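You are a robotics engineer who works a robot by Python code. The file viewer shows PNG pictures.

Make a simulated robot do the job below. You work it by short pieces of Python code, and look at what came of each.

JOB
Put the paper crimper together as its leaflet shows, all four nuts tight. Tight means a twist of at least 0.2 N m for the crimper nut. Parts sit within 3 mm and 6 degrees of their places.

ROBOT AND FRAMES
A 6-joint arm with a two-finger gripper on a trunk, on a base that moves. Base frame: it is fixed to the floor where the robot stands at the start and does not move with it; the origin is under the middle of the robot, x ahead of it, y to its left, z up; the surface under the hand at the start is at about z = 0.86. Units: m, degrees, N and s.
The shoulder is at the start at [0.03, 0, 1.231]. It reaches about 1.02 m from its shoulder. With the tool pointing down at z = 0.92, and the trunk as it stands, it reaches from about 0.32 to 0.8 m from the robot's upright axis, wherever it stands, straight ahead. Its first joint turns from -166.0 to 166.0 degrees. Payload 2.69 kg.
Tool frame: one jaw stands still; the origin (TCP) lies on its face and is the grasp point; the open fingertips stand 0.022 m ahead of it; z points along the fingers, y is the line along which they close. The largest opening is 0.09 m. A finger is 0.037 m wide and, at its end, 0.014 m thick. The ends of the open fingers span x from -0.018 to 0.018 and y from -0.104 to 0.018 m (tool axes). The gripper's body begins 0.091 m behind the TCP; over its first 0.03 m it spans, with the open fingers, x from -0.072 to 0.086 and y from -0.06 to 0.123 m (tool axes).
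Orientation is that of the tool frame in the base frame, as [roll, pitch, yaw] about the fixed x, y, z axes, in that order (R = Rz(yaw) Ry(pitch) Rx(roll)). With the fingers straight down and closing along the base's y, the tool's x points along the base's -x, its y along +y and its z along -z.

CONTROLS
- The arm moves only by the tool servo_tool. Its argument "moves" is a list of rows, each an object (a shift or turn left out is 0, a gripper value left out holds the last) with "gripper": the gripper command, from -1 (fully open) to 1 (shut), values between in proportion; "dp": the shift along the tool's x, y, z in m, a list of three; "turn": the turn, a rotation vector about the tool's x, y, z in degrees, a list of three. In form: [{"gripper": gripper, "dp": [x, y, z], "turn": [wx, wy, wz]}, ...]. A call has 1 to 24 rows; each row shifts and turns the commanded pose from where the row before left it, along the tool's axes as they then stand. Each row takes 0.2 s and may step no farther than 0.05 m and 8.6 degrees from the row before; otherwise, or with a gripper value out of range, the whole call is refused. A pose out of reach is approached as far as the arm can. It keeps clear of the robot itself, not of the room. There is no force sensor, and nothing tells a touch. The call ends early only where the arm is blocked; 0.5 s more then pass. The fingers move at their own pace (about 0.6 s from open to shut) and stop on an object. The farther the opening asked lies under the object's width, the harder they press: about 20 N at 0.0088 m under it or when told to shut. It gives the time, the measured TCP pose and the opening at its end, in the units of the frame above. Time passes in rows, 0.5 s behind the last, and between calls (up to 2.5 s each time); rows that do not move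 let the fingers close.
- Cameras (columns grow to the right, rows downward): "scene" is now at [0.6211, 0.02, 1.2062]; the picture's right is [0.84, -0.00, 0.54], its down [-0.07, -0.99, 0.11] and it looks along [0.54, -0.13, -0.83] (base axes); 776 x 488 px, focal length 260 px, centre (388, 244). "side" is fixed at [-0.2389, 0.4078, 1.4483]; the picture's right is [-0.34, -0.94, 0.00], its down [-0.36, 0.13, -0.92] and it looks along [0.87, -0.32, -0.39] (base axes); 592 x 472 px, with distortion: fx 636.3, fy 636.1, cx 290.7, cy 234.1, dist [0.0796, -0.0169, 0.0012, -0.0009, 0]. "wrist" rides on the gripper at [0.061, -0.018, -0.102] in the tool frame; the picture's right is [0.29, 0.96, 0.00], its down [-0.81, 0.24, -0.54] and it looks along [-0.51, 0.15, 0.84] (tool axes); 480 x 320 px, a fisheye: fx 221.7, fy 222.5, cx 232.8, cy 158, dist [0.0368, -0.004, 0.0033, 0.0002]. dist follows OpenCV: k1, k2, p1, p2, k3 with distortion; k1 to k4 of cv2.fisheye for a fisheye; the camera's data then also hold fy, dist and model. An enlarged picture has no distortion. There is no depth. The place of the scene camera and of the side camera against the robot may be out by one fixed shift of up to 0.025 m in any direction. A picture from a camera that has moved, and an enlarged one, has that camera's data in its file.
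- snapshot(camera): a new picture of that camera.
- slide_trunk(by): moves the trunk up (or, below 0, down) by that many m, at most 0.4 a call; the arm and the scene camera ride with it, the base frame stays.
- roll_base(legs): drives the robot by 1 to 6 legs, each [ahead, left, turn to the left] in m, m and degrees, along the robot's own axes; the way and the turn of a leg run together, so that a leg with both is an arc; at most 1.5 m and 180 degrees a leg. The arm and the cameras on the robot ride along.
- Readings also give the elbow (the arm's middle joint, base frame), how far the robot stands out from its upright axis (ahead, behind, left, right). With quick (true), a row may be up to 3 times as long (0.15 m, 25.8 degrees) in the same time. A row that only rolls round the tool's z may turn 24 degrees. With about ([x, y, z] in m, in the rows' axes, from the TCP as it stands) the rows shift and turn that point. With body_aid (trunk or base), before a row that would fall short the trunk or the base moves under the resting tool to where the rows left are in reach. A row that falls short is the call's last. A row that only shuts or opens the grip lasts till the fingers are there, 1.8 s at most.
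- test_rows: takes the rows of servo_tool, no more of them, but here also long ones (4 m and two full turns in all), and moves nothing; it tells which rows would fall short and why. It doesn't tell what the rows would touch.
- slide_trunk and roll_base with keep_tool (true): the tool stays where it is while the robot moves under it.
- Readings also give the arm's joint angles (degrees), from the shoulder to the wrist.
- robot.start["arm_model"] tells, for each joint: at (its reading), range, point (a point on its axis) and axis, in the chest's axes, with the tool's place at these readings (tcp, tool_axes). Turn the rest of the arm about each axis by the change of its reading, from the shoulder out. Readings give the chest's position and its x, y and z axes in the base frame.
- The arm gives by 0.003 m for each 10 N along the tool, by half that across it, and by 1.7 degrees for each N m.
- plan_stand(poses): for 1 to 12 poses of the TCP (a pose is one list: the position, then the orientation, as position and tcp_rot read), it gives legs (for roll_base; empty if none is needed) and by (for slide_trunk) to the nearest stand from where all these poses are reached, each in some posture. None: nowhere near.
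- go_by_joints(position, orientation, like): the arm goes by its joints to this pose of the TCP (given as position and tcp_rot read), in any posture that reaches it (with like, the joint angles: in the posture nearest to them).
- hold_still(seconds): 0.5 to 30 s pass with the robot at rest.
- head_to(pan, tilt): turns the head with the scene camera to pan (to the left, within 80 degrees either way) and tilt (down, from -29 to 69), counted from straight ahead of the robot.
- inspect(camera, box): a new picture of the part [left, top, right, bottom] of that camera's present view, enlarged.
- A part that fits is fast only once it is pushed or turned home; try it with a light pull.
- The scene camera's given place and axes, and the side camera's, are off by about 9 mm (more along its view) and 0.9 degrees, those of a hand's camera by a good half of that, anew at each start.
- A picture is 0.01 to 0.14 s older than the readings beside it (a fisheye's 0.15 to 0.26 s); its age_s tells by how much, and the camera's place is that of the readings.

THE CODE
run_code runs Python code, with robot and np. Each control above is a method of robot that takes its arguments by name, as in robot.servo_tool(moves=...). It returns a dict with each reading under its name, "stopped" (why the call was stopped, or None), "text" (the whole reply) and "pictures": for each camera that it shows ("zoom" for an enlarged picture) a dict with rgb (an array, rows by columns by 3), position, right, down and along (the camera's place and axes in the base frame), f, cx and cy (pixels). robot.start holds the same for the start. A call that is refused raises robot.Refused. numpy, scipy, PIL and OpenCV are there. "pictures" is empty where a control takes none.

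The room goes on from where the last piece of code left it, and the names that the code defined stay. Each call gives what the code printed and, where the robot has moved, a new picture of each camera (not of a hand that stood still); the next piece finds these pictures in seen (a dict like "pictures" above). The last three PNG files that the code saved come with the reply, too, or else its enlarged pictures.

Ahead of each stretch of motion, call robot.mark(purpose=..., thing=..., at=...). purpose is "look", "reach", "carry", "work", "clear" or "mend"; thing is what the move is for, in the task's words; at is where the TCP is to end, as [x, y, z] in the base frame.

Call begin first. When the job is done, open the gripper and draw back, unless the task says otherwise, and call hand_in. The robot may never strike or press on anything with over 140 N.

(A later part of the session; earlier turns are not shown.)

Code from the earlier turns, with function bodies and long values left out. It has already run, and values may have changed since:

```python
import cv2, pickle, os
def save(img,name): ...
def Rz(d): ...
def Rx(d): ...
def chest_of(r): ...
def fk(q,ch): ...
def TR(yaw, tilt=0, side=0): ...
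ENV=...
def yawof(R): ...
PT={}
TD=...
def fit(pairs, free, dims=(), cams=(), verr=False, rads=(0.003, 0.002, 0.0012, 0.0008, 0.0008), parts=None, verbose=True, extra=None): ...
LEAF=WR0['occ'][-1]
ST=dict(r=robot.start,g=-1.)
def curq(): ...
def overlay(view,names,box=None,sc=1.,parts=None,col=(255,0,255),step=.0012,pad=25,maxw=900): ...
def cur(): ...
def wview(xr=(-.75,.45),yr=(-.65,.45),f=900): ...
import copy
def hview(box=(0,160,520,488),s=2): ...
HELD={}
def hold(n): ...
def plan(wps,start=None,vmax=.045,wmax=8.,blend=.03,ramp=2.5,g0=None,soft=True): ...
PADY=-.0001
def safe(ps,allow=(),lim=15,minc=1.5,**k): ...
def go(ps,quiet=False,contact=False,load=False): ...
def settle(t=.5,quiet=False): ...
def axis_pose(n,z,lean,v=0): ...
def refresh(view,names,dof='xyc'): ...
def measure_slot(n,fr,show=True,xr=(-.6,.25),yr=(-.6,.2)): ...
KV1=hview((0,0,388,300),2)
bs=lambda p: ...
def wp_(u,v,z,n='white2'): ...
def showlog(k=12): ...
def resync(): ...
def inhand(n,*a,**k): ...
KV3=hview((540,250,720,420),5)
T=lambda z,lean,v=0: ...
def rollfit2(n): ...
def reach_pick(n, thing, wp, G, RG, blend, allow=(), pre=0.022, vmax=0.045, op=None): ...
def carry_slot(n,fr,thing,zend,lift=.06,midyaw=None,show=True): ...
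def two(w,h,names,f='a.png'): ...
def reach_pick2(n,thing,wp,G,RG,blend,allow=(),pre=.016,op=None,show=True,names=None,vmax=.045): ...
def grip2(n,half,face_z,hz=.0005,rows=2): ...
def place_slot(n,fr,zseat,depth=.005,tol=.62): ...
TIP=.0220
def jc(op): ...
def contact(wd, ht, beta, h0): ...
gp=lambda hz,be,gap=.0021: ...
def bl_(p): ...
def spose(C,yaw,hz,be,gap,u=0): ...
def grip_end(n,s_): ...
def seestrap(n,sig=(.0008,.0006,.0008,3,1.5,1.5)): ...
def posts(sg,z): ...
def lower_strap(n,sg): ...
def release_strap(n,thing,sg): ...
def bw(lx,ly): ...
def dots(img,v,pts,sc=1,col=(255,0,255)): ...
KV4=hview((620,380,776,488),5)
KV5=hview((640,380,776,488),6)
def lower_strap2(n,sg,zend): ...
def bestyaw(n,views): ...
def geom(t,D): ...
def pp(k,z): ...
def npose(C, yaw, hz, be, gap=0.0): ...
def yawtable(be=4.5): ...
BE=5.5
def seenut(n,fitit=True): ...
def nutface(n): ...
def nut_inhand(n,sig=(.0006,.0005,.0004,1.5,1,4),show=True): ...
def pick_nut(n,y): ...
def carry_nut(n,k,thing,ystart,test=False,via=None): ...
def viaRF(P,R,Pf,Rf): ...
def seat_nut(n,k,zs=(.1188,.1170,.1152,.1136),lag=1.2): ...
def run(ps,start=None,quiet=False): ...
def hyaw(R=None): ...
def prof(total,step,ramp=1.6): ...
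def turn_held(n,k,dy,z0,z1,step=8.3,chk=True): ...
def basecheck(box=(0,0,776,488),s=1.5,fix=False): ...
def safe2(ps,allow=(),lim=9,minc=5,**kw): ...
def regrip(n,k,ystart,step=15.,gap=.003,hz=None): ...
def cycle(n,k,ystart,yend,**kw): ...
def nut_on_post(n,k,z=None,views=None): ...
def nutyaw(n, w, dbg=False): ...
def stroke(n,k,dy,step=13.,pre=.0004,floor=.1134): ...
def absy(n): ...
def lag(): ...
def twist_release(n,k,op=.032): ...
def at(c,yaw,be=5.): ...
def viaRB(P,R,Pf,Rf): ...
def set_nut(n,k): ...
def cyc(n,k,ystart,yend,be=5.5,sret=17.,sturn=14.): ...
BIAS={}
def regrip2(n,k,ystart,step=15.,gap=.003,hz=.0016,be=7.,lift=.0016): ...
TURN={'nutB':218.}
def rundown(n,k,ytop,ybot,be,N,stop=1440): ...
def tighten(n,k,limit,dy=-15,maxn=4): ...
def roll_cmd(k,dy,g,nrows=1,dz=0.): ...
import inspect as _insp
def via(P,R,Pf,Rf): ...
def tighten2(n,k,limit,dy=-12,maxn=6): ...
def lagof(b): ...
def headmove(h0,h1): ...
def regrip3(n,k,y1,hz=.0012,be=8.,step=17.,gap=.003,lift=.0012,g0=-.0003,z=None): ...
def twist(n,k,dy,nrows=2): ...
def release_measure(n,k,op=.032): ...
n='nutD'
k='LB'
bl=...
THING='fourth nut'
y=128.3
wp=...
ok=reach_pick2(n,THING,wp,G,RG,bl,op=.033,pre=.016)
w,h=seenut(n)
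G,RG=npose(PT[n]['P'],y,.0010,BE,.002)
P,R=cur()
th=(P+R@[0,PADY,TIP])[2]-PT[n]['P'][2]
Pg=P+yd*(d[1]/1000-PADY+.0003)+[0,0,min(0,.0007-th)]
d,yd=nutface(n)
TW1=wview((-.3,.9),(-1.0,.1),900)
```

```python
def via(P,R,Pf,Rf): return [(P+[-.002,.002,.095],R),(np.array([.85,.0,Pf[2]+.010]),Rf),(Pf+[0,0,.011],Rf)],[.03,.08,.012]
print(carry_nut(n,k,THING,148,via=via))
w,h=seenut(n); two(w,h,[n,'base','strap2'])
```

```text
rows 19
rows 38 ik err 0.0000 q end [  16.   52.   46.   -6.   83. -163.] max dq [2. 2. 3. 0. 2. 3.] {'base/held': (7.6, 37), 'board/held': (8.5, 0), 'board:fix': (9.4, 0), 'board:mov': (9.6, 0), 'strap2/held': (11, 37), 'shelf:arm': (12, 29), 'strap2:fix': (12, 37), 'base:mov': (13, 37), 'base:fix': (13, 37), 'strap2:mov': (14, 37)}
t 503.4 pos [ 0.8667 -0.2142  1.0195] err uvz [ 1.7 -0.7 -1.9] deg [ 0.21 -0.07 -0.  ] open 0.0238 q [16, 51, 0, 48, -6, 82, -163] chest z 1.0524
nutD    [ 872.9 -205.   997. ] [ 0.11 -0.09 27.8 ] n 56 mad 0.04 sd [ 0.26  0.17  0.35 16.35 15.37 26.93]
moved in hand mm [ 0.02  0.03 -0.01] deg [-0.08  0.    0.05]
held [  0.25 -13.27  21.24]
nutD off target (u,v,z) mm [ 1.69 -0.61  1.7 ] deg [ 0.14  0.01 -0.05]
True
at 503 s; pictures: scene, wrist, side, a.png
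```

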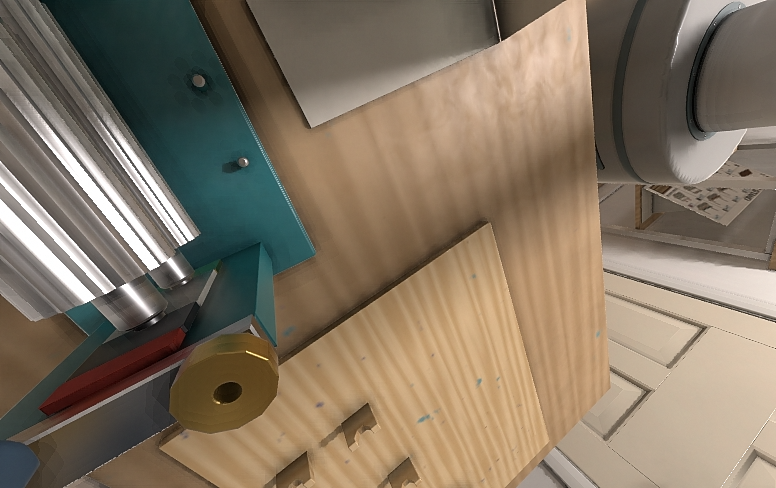

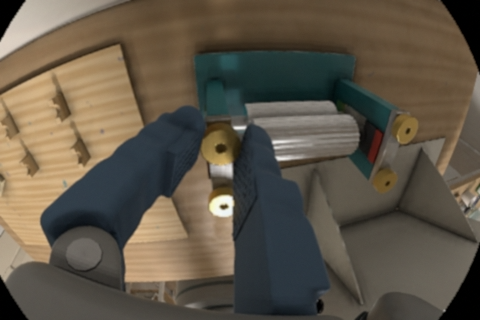

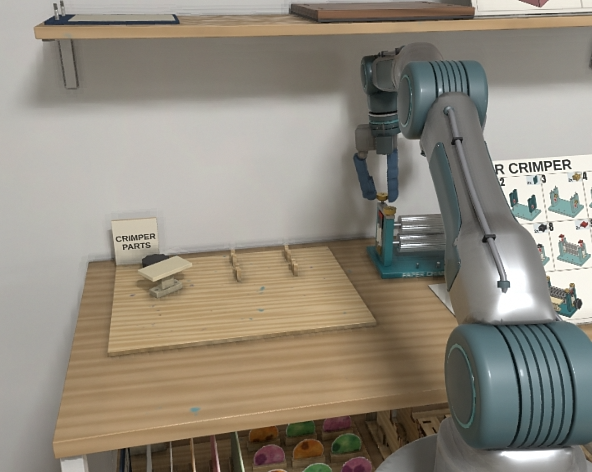

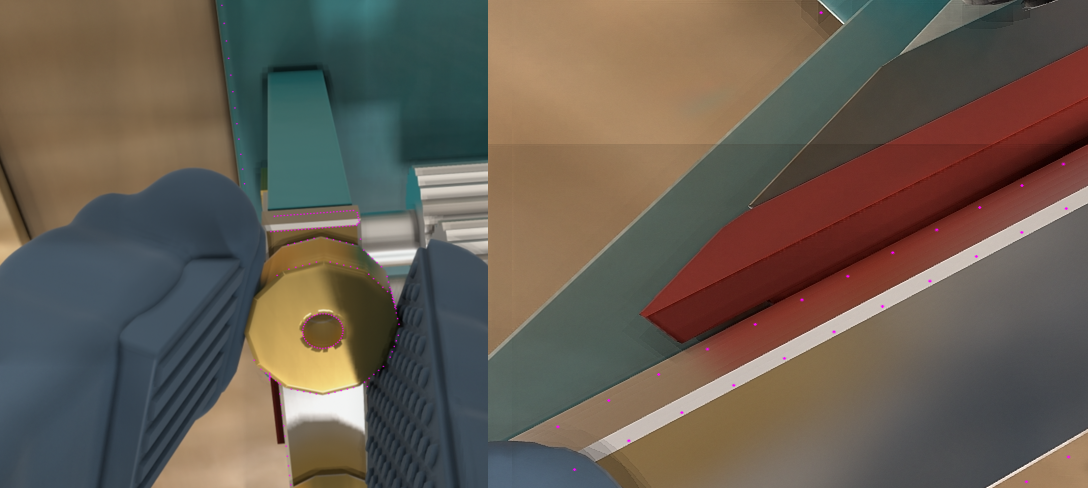

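```python
h=hview((120,290,340,470),4); keep=copy.deepcopy(PT['nutC'])
fit([(h,['nutC'])],{'nutC':'xy'},rads=(.002,.0012,.0008),verbose=0); print('nutC seen at',bs(PT['nutC']['P'])); save(overlay(h,['nutC'],box=(0,0,880,720)),'b.png'); dC=PT['nutC']['P']-keep['P']; PT['nutC']=keep
if np.linalg.norm(dC)<.001:
    ok=set_nut(n,k); print(ok, ST['r']['opening'])
    a,q=nut_on_post(n,k,.1177); print(a,q,bs(PT[n]['P'])); o=HELD[n][0].copy(); hold(n); print((HELD[n][0]-o)*1000,'rel',(yawof(PT[n]['R'])-hyaw()+15)%30-15)
    w,h=seenut(n); two(w,h,[n])
```

```text
nutC seen at [-28.96  79.88 113.4 ]
nutD off target (u,v,z) mm [ 0.5  -0.47 -0.58] deg [ 0.24 -0.02 -0.01]
nutD off target (u,v,z) mm [ 0.06 -0.28 -0.07] deg [ 0.04  0.07 -0.2 ]
True 0.0239
1.4308501613969007 12.479863818402512 [ 29.12  79.55 117.08]
[0.0891 0.0396 0.5491] rel 1.2365303083597894
at 505 s; pictures: scene, wrist, side, b.png, a.png
```

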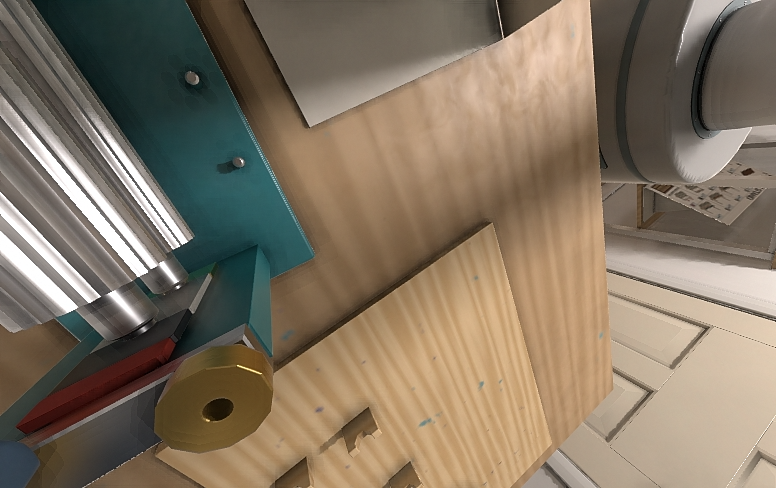

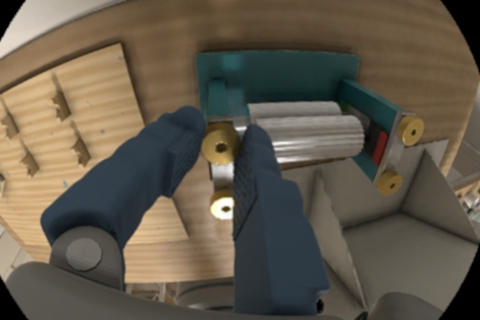

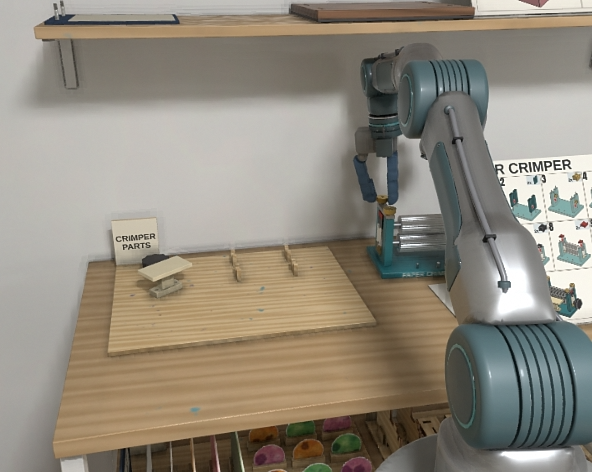

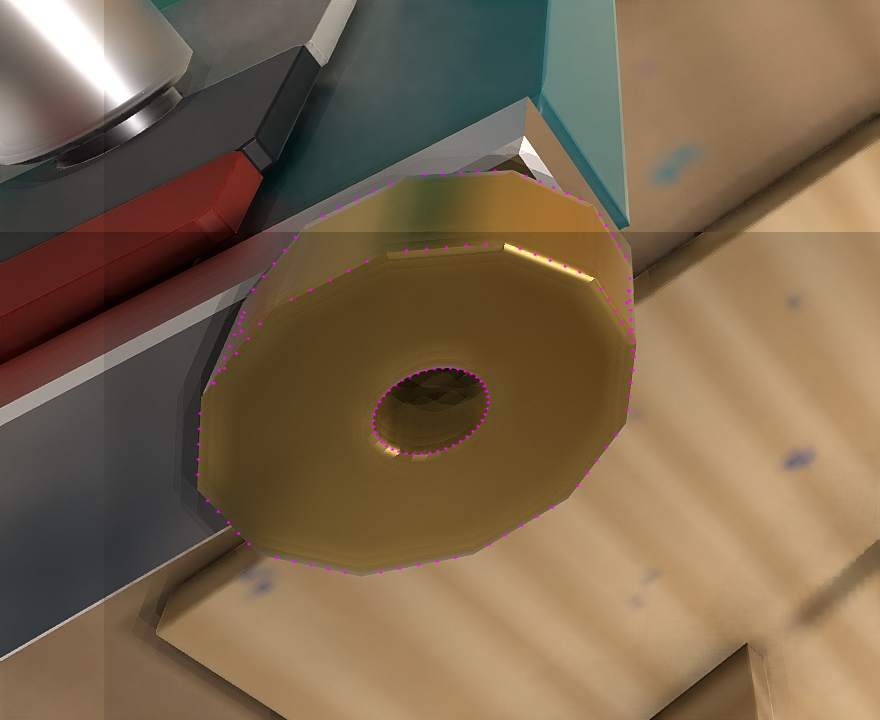

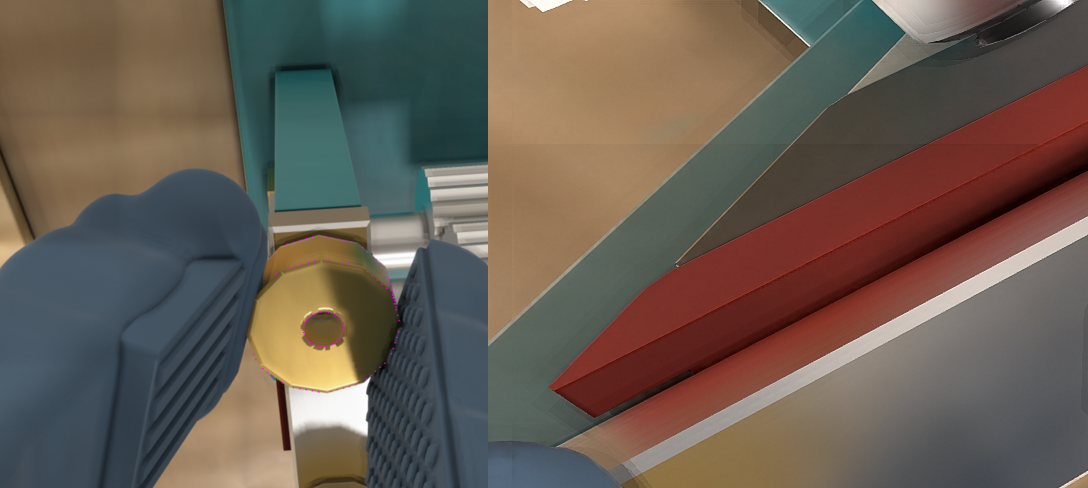

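```python
y0=hyaw(); print(y0); dy=-33-y0
r=stroke(n,k,dy,step=11.,pre=.0012); TURN[n]=-dy
two(ST['w'],seenut(n)[1],[n]); print(r['joint angles'],'rel',(yawof(PT[n]['R'])-hyaw()+15)%30-15, {a:b for a,b in ST['worst'].items() if b[0]<20 and a.startswith(('wall','nutC','shelf','leaf'))})
```

```text
147.8018086458171
t 508.6 hand yaw -33.1 nut [ 29.03  80.08 117.16] sank -0.08 open 0.0232 slip 5.5 (q 20; all would be 0.8) roll lag -0.23 tip z 117.57
[17.7, 50.6, 0.0, 49.3, 5.9, 79.0, 14.3] rel 6.780860434853537 {'wall:pod': (16, 17), 'nutC:fix': (12, 8)}
at 509 s; pictures: scene, wrist, side, a.png
```

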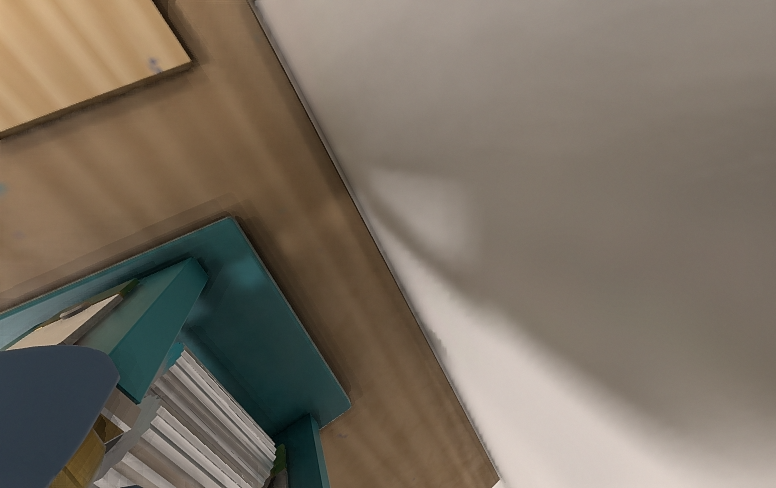

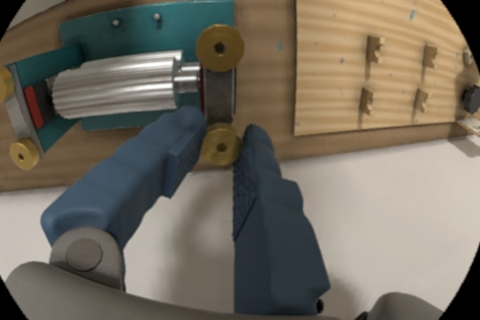

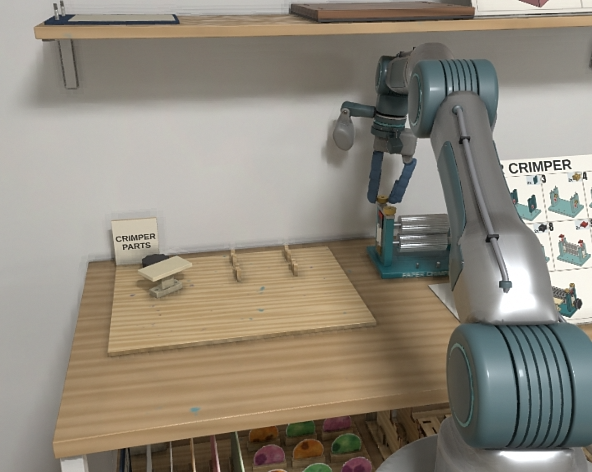

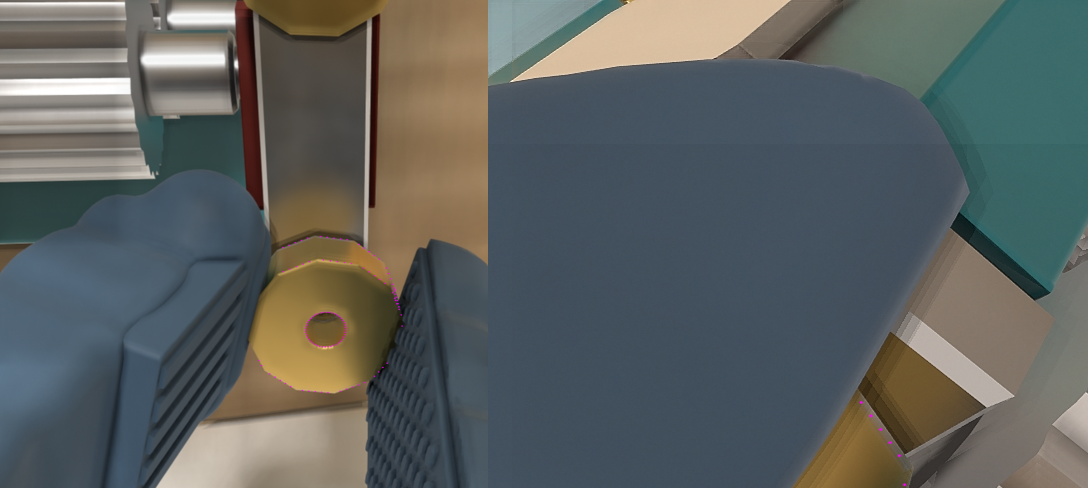

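```python
def rundown3(n,k,N,ytop=147.,be=5.5,stop=1300):
    for i in range(N):
        if TURN[n]+180>stop: break
        z=bs(PT[n]['P'])[2]/1000; hz=float(np.clip(.1158-z,-.0005,.0018))
        r=regrip3(n,k,ytop,hz=hz,be=be,lift=.0012)
        if r is None or r['stopped'] or r['opening']<.021: print('STOP grip'); return False
        r=stroke(n,k,ytop-180-hyaw(),step=14.)
        if r is None or r['stopped'] or r['opening']<.021: print('STOP stroke'); return False
        TURN[n]+=180; exp=117.5-TURN[n]/360; print('   total %.0f deg; expected z %.2f'%(TURN[n],exp))
        if abs(bs(PT[n]['P'])[2]-exp)>.7: print('STOP z'); return False
    return True
BIAS[k]=np.array([0,0,.0004]); print(rundown3(n,k,2)); two(ST['w'],seenut(n)[1],[n])
```

```text
t 512.7 yaw 146.9 open 0.0233 err [ 0.1 -0.3  0. ] [-0.   0.1  0. ] tip z 116.67 nut z 116.55 turned -0.8 rel 6.0
t 515.9 hand yaw -33.4 nut [ 29.04  80.07 116.71] sank -0.16 open 0.0233 slip 0.9 (q 20; all would be -0.1) roll lag -0.58 tip z 116.08
   total 361 deg; expected z 116.50
t 520.2 yaw 146.6 open 0.0231 err [-0.7 -0.5 -0.1] [0.1 0.1 0.3] tip z 116.54 nut z 116.13 turned -0.5 rel 6.4
t 523.4 hand yaw -33.3 nut [ 29.03  80.09 116.19] sank -0.06 open 0.0231 slip 0.3 (q 21; all would be -0.4) roll lag -0.49 tip z 116.0
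   total 541 deg; expected z 116.00
True
at 523 s; pictures: scene, wrist, side, a.png
```

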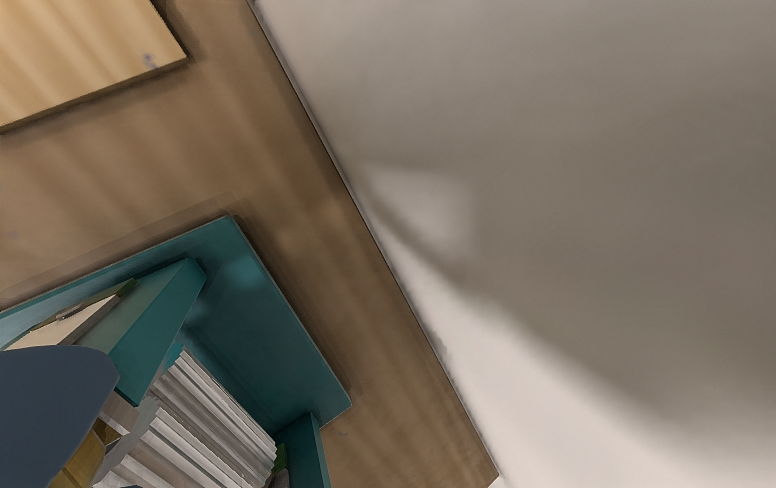

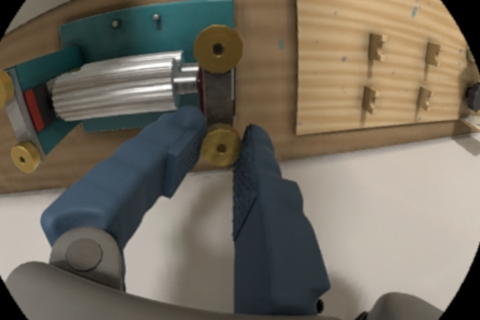

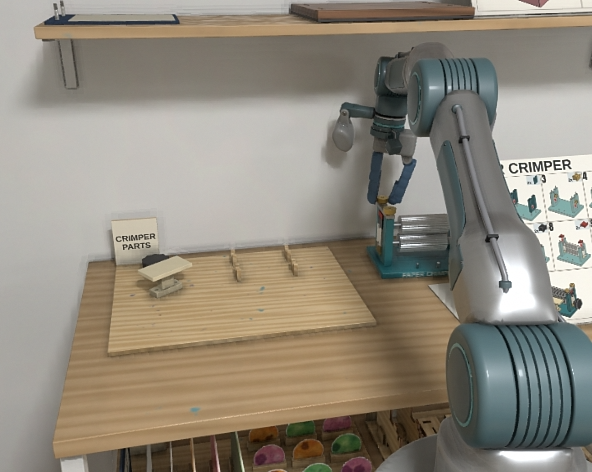

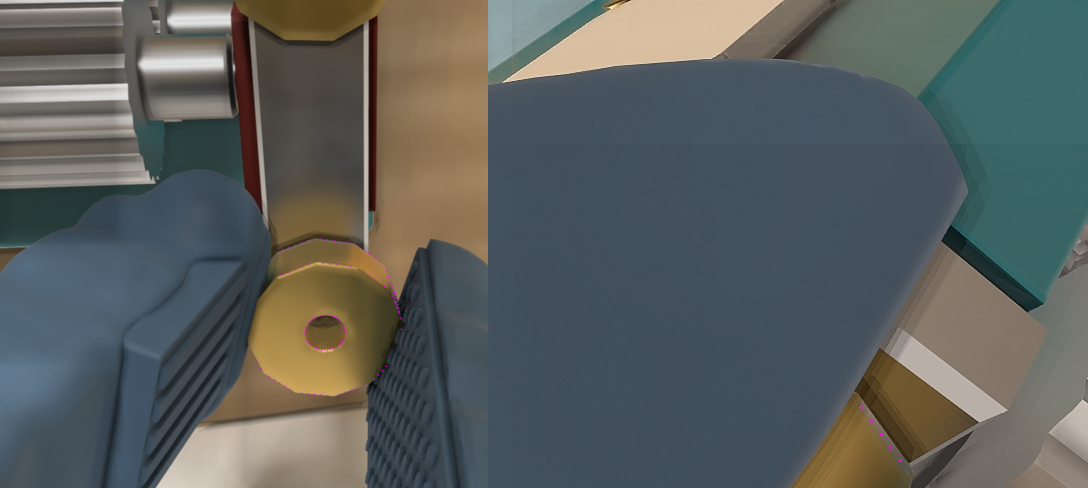

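```python
print(rundown3(n,k,4)); two(ST['w'],seenut(n)[1],[n])
```

```text
t 527.6 yaw 146.8 open 0.0233 err [-0.9 -0.6 -0.9] [ 0.5 -0.   0.7] tip z 116.47 nut z 115.5 turned -0.7 rel 5.9
t 530.8 hand yaw -33.4 nut [ 29.03  80.09 115.6 ] sank -0.10 open 0.0233 slip 0.8 (q 20; all would be -0.2) roll lag -0.50 tip z 115.93
   total 721 deg; expected z 115.50
t 534.8 yaw 146.9 open 0.0232 err [-0.1 -0.4 -0.2] [0.  0.1 0.1] tip z 115.85 nut z 115.01 turned -1.1 rel 5.4
t 538.1 hand yaw -33.3 nut [ 29.02  80.08 115.1 ] sank -0.09 open 0.0232 slip 1.4 (q 21; all would be -0.1) roll lag -0.46 tip z 115.29
   total 901 deg; expected z 115.00
t 542.4 yaw 146.7 open 0.0234 err [0.2 0.2 0.5] [ 0.2 -0.  -1. ] tip z 114.83 nut z 114.63 turned 0.4 rel 7.1
t 545.7 hand yaw -33.2 nut [ 29.04  80.11 114.72] sank -0.09 open 0.0234 slip 0.1 (q 21; all would be -0.3) roll lag -0.38 tip z 114.34
   total 1081 deg; expected z 114.50
t 550.0 yaw 146.9 open 0.0235 err [-0.7 -0.2 -0.7] [0.1 0.1 0.2] tip z 115.98 nut z 114.08 turned -0.1 rel 6.9
t 553.3 hand yaw -33.2 nut [ 29.02  80.09 114.06] sank 0.02 open 0.0229 slip 0.3 (q 20; all would be -0.1) roll lag -0.33 tip z 115.43
   total 1261 deg; expected z 114.00
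True
at 553 s; pictures: scene, wrist, side, a.png
```

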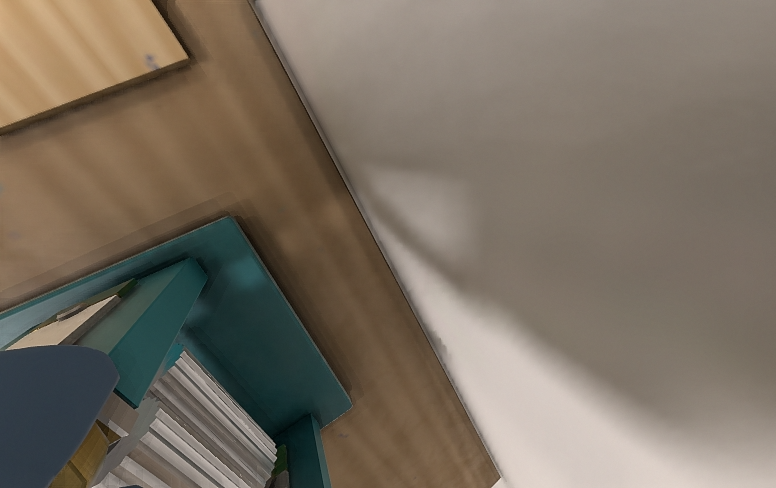

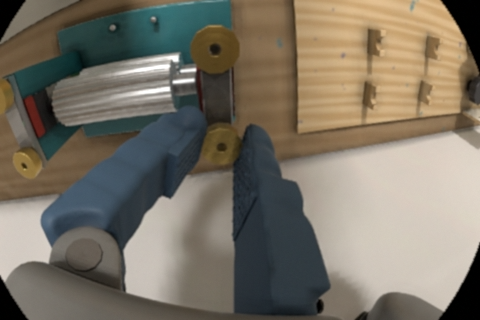

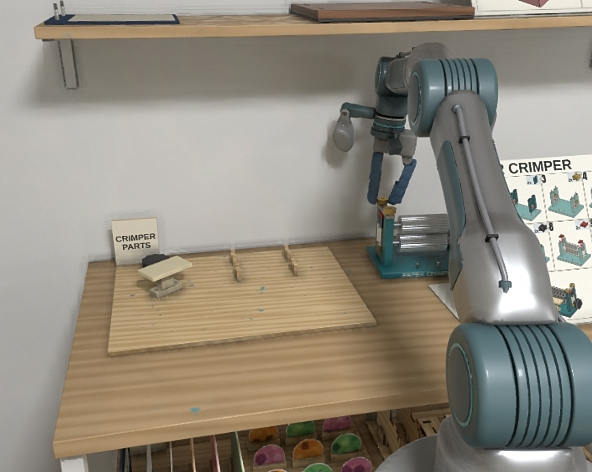

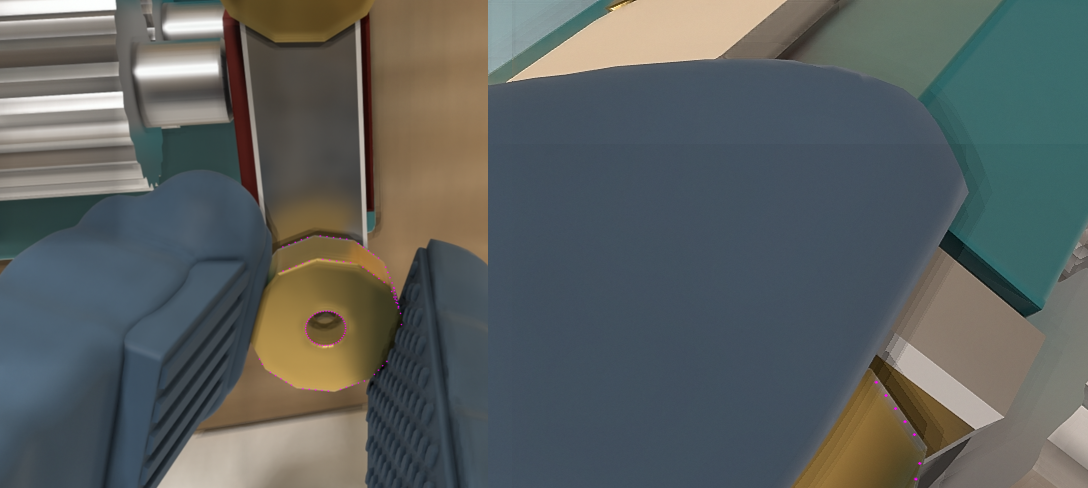

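```python
print(rundown3(n,k,1,stop=1445))
if ST['r']['opening']<.0237 and abs(ST['slip'])<3:
    r=regrip3(n,k,147,hz=.0020,be=6.5,lift=.0012)
    r=stroke(n,k,-40,step=10.,pre=0.); TURN[n]+=40
two(ST['w'],seenut(n)[1],[n])
```

```text
t 557.4 yaw 146.9 open 0.0228 err [-0.3 -0.2 -0.6] [-0.3  0.3 -0.1] tip z 115.73 nut z 113.46 turned 0.2 rel 7.2
t 560.6 hand yaw -33.4 nut [ 29.03  80.06 113.8 ] sank -0.34 open 0.0228 slip 0.3 (q 19; all would be -0.1) roll lag -0.52 tip z 115.24
   total 1441 deg; expected z 113.50
True
t 564.9 yaw 146.9 open 0.0234 err [-0.6  0.   0.8] [ 0.3 -0.1 -0.6] tip z 115.16 nut z 113.18 turned 0.4 rel 7.7
t 566.3 hand yaw 106.7 nut [ 28.89  79.68 112.97] sank 0.21 open 0.0229 slip 1.4 (q 15; all would be 10.0) roll lag -0.14 tip z 115.15
at 566 s; pictures: scene, wrist, side, a.png
```

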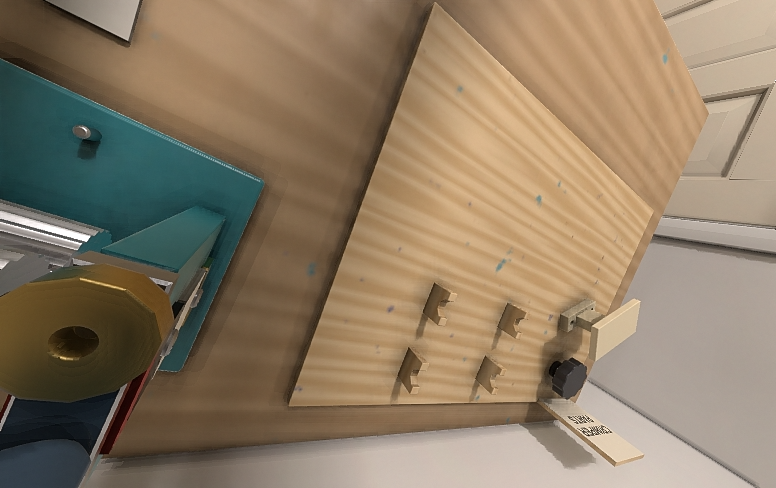

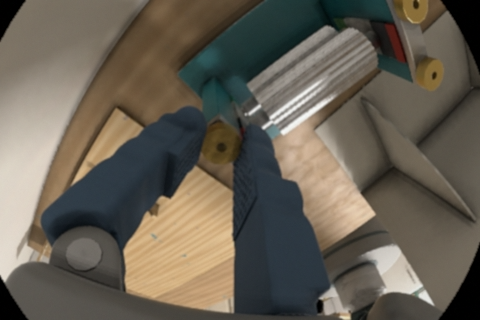

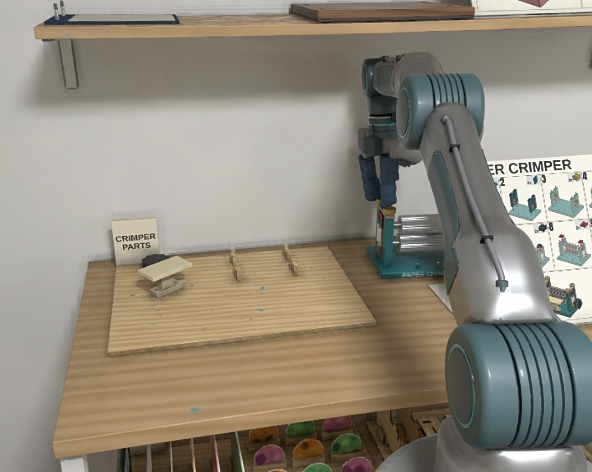

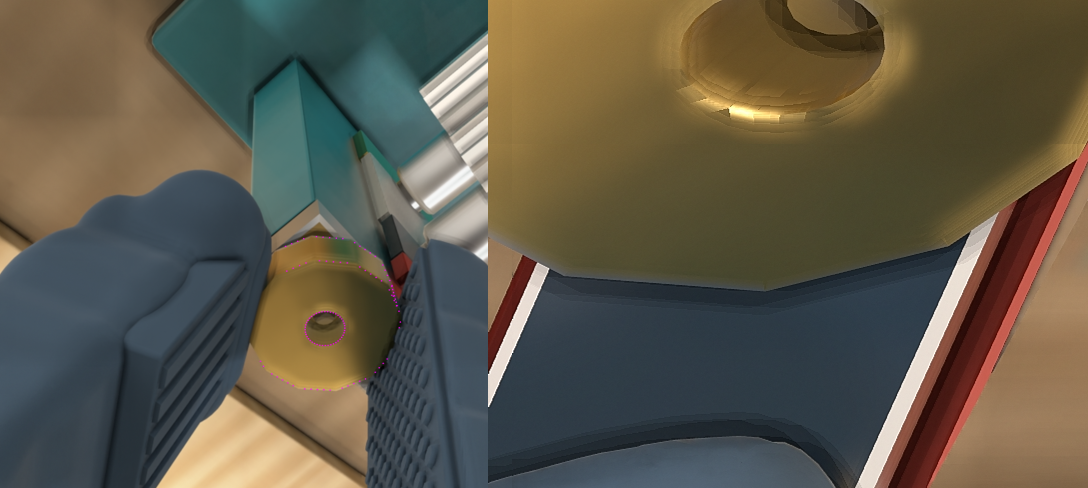

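```python
for i in range(8):
    if hyaw()-12<-33: break
    t=twist(n,k,-12,nrows=2)
    if t<8.5 or ST['r']['opening']>.0237: break
w,h=seenut(n); two(w,h,[n])
```

```text
hand 94.9 open 0.0231 nut turned 12.5 of 12 rel 8.5 lag 0.01 tip z 115.14
hand 83.1 open 0.0231 nut turned 10.4 of 12 rel 9.9 lag 0.23 tip z 115.22
hand 71.0 open 0.0231 nut turned 11.3 of 12 rel 10.7 lag 0.15 tip z 115.17
hand 59.3 open 0.0231 nut turned 10.6 of 12 rel 11.8 lag 0.43 tip z 115.1
hand 46.9 open 0.0245 nut turned 7.7 of 12 rel -13.6 lag 0.05 tip z 115.27
at 570 s; pictures: scene, wrist, side, a.png
```

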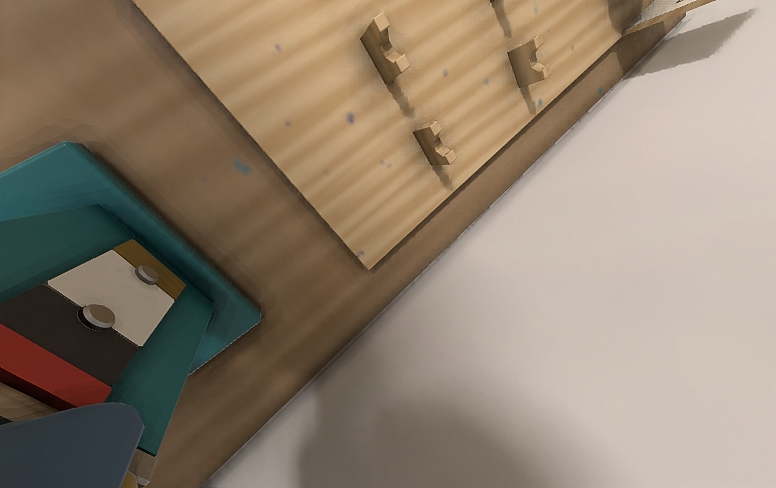

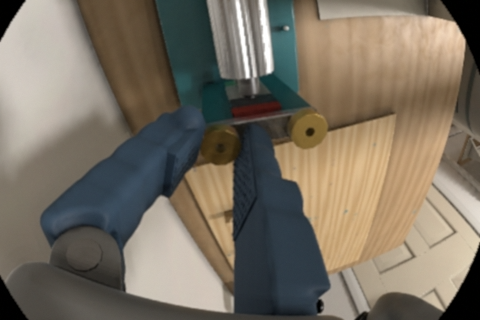

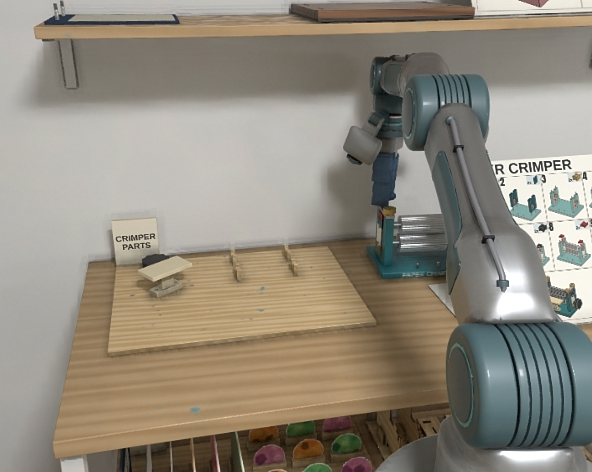

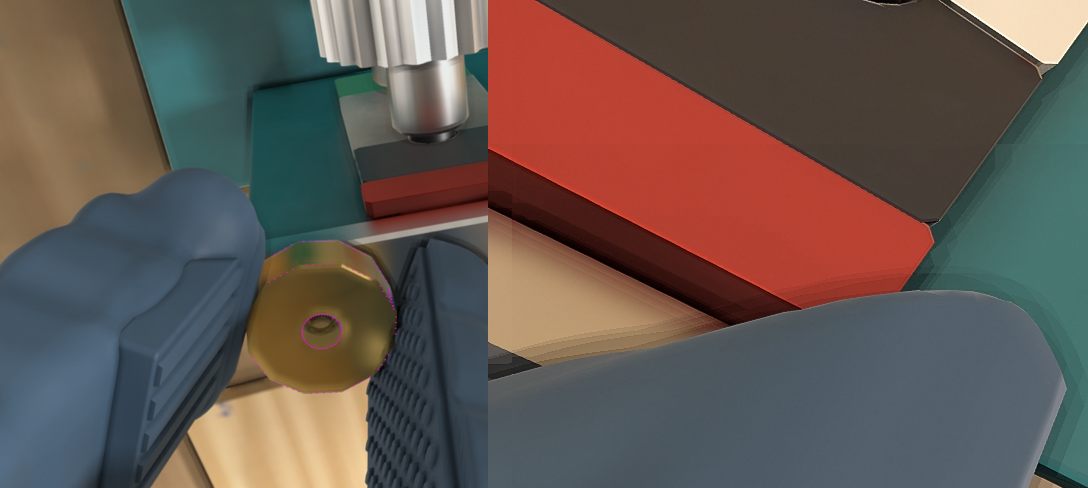

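```python
t_,r_=release_measure(n,k)
nut_on_post(n,k,.1134); relv=(yawof(PT[n]['R'])-hyaw()-17+15)%30-15+17; yf=hyaw()+relv-7.0; print('rel',relv,'flat at',yf)
r=regrip3(n,k,yf,hz=.0014,be=7.5,z=.1134,step=8.,lift=.0008)
if r['opening']<.0238:
    t=twist(n,k,-7)
w,h=seenut(n); two(w,h,[n])
```

```text
lag 0.05 -> -0.01: twist about 0.03 N m; j7 -64.1 -> -64.0; moved [-0.12  0.68 -0.43] open 0.0324
pictures: hand moved [-0.46  0.34  0.44] mm (tool axes), turned [ 0.082  0.198 -0.1  ] deg -> about 0.06 N m n 143520 dq [ 0.   0.1  0.  -0.1  0.1  0.2  0.1]
rel 20.672073226389045 flat at 60.536139854257215
t 572.7 yaw 60.4 open 0.0232 err [ 0.4 -1.   0. ] [ 0.4  0.  -0.3] tip z 114.5 nut z 113.06 turned -0.7 rel 6.4
hand 54.1 open 0.0236 nut turned 0.1 of 7 rel 12.7 lag 0.49 tip z 114.77
at 574 s; pictures: scene, wrist, side, a.png
```

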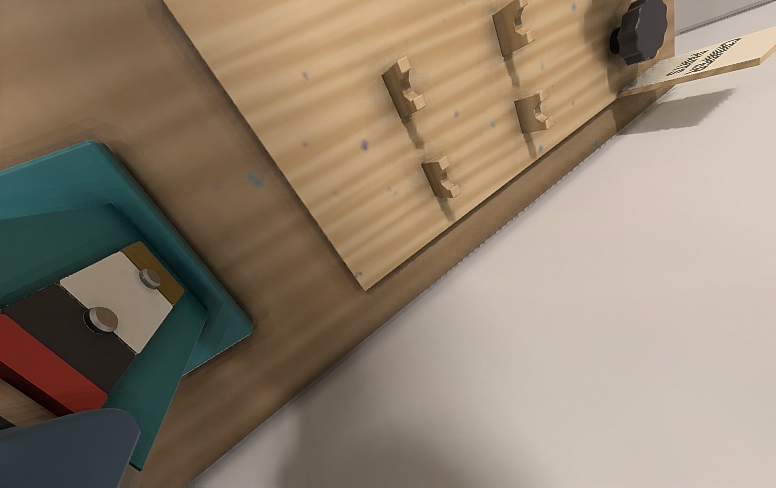

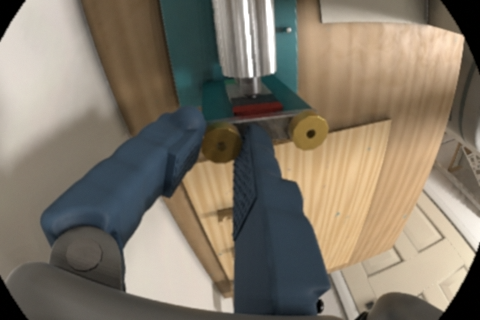

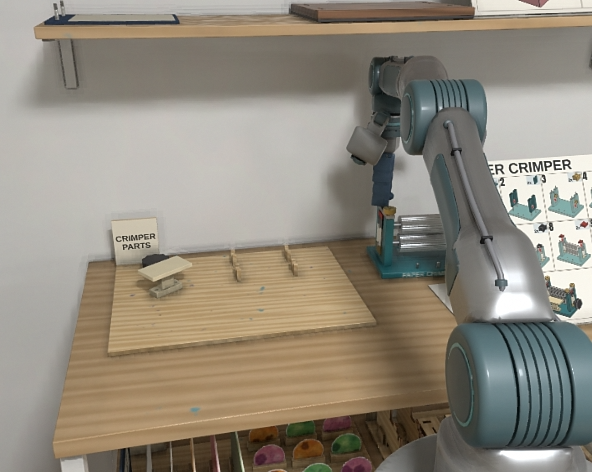

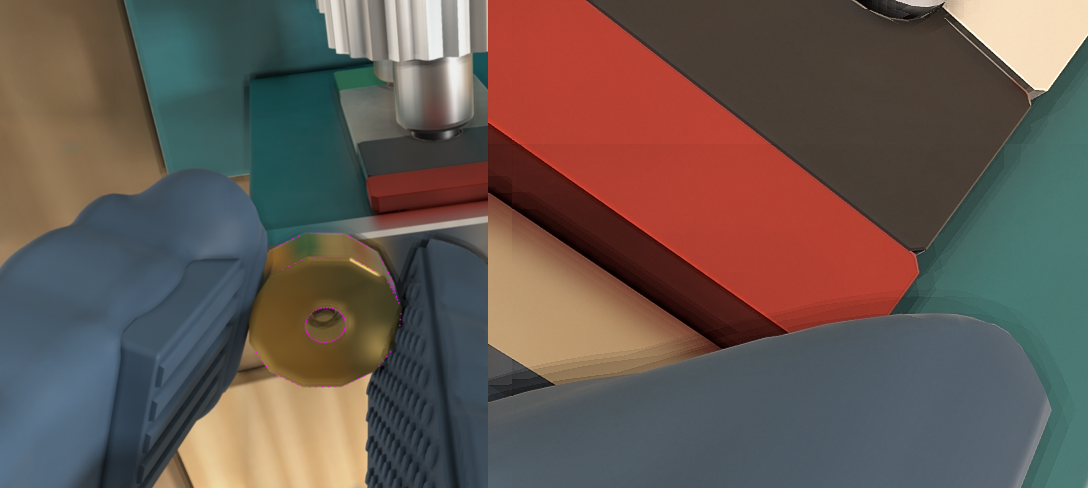

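```python
t_,r_=release_measure(n,k); PT[n]['P']=pp(k,.1134)
```

```text
lag 0.49 -> -0.09: twist about 0.35 N m; j7 -71.1 -> -70.6; moved [-0.96 -0.47  0.48] open 0.0315
pictures: hand moved [ 1.06  0.54 -0.41] mm (tool axes), turned [ 0.082  0.043 -0.584] deg -> about 0.34 N m n 154222 dq [ 0.1  0.1  0.  -0.1  0.1  0.2  0.5]
at 574 s; pictures: scene, wrist, side, a.png
```

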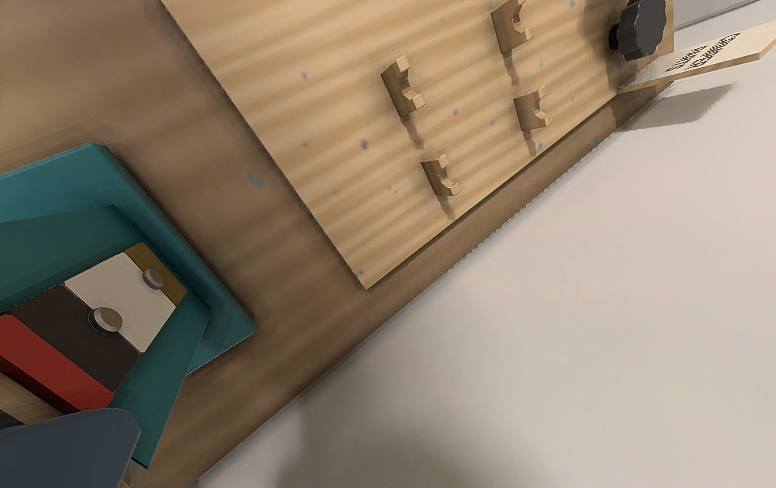

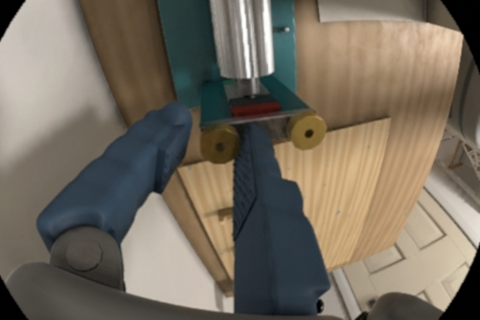

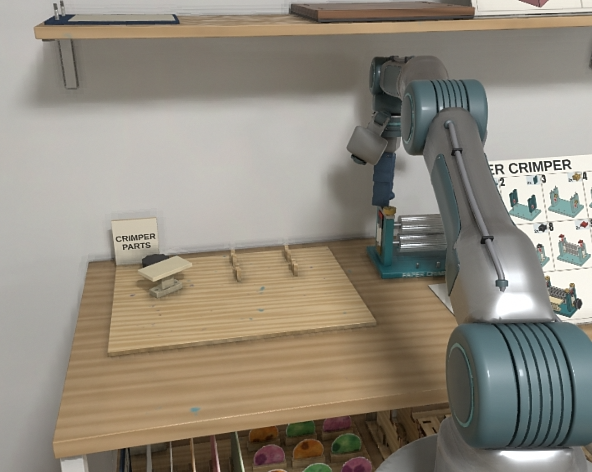

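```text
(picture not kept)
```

```python
q=curq(); ch=chest_of(ST['r']); p,Rr,pts,axs=fk(q,ch)
a=Rr.T@axs[5]; o=Rr.T@(pts[5]-p); print('j7 axis in tool',a.round(3),'passes at z=.012:',((o+a*(.012-o[2])/a[2])*1000).round(1))
for nm in ['KV1','KV2','KV3','KV4','KV5','TV1','SH1','SH2']:
    v=globals()[nm]; print(nm,v['cam'],v['rgb'].shape,np.round(v['position'],3),round(v['f']))
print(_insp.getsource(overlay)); print(TD.keys())
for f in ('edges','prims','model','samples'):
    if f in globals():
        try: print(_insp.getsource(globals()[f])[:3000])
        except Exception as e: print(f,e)
```

```text
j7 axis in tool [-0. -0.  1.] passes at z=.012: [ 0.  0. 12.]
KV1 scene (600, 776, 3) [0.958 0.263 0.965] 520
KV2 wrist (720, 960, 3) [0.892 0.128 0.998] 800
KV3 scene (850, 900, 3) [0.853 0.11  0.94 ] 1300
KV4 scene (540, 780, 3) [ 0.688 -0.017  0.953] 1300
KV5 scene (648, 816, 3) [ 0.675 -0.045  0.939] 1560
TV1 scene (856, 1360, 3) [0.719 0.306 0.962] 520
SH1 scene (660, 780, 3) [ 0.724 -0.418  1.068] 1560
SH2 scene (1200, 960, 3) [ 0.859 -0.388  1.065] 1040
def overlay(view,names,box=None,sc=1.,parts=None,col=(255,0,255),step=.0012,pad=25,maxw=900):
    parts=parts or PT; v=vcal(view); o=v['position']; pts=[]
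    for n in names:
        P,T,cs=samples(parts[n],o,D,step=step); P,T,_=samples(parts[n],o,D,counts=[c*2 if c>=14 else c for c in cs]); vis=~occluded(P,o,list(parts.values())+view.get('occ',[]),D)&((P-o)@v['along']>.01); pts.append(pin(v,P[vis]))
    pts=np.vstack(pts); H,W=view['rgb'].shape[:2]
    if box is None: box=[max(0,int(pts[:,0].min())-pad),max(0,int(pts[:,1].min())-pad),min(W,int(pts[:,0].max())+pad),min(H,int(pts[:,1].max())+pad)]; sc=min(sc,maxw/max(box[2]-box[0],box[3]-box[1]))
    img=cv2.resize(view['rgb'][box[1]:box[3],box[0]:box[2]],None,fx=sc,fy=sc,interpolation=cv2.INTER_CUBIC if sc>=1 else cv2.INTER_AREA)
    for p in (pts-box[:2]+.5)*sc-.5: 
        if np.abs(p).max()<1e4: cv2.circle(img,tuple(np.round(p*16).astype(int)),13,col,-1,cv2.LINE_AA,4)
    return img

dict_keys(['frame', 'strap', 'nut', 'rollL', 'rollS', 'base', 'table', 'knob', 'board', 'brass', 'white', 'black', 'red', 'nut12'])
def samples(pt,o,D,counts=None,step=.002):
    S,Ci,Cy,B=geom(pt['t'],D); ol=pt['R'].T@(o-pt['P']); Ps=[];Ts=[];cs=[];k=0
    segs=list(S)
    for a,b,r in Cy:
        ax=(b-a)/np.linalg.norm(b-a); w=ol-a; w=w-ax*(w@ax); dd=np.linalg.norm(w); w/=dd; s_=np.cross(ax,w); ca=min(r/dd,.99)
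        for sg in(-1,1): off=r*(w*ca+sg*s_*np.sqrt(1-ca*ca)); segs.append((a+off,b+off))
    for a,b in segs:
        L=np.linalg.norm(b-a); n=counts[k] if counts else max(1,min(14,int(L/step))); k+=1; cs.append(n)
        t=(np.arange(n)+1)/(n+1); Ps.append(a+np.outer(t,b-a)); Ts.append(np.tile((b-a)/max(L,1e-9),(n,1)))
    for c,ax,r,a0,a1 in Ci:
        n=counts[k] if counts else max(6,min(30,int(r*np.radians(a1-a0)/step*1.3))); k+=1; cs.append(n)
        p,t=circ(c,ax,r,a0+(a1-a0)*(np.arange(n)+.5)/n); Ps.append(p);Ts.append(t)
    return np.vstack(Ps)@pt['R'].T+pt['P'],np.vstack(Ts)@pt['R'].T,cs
at 574 s; pictures: none, as the robot has not moved
```

```python
for k_,b in ENV.items(): print(k_,[np.round(x,3).tolist() for x in b])
print(LEAF)
s=_insp.getsource(geom); i=s.find("'table'"); print(s[i-20:i+1500])
im=[cv2.resize(overlay(v,['knob'],box=(0,0,*v['rgb'].shape[1::-1])),None,fx=500/v['rgb'].shape[0],fy=500/v['rgb'].shape[0],interpolation=cv2.INTER_AREA)[:500] for v in (KV4,KV5)]
save(np.hstack(im),'a.png'); save(np.hstack([cv2.resize(overlay(v,['knob'],box=(0,0,*v['rgb'].shape[1::-1])),None,fx=500/v['rgb'].shape[0],fy=500/v['rgb'].shape[0],interpolation=cv2.INTER_AREA)[:500] for v in (KV1,KV3)]),'b.png')
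```

```text
shelf [[0.942, -0.021, 1.443], [[0.99, 0.139, 0.0], [-0.139, 0.99, 0.0], [0.0, 0.0, 1.0]], [0.15, 1.0, 0.1]]
wall [[1.123, -0.014, 1.2], [[0.99, 0.139, 0.0], [-0.139, 0.99, 0.0], [0.0, 0.0, 1.0]], [0.1, 1.5, 1.2]]
bench [[0.725, -0.17, 0.837], [[0.991, 0.137, 0.0], [-0.137, 0.991, 0.0], [0.0, 0.0, 1.0]], [0.3, 0.61, 0.02]]
leaflet [[0.579, -0.425, 0.993], [[0.865, 0.139, 0.482], [-0.122, 0.99, -0.068], [-0.486, 0.0, 0.874]], [0.003, 0.208, 0.15]]
sign [[1.012, 0.292, 0.918], [[0.99, 0.139, 0.0], [-0.139, 0.99, 0.0], [0.0, 0.0, 1.0]], [0.004, 0.046, 0.05]]
{'P': array([ 0.5794, -0.4246,  0.9931]), 'R': array([[ 0.8653,  0.1392,  0.4816],
       [-0.1216,  0.9903, -0.0677],
       [-0.4863,  0.    ,  0.8738]]), 'boxes': [(array([-0.005, -0.21 , -0.152]), array([0.005, 0.21 , 0.152]))]}
   return _geom(t,D)
at 574 s; pictures: a.png, b.png
```

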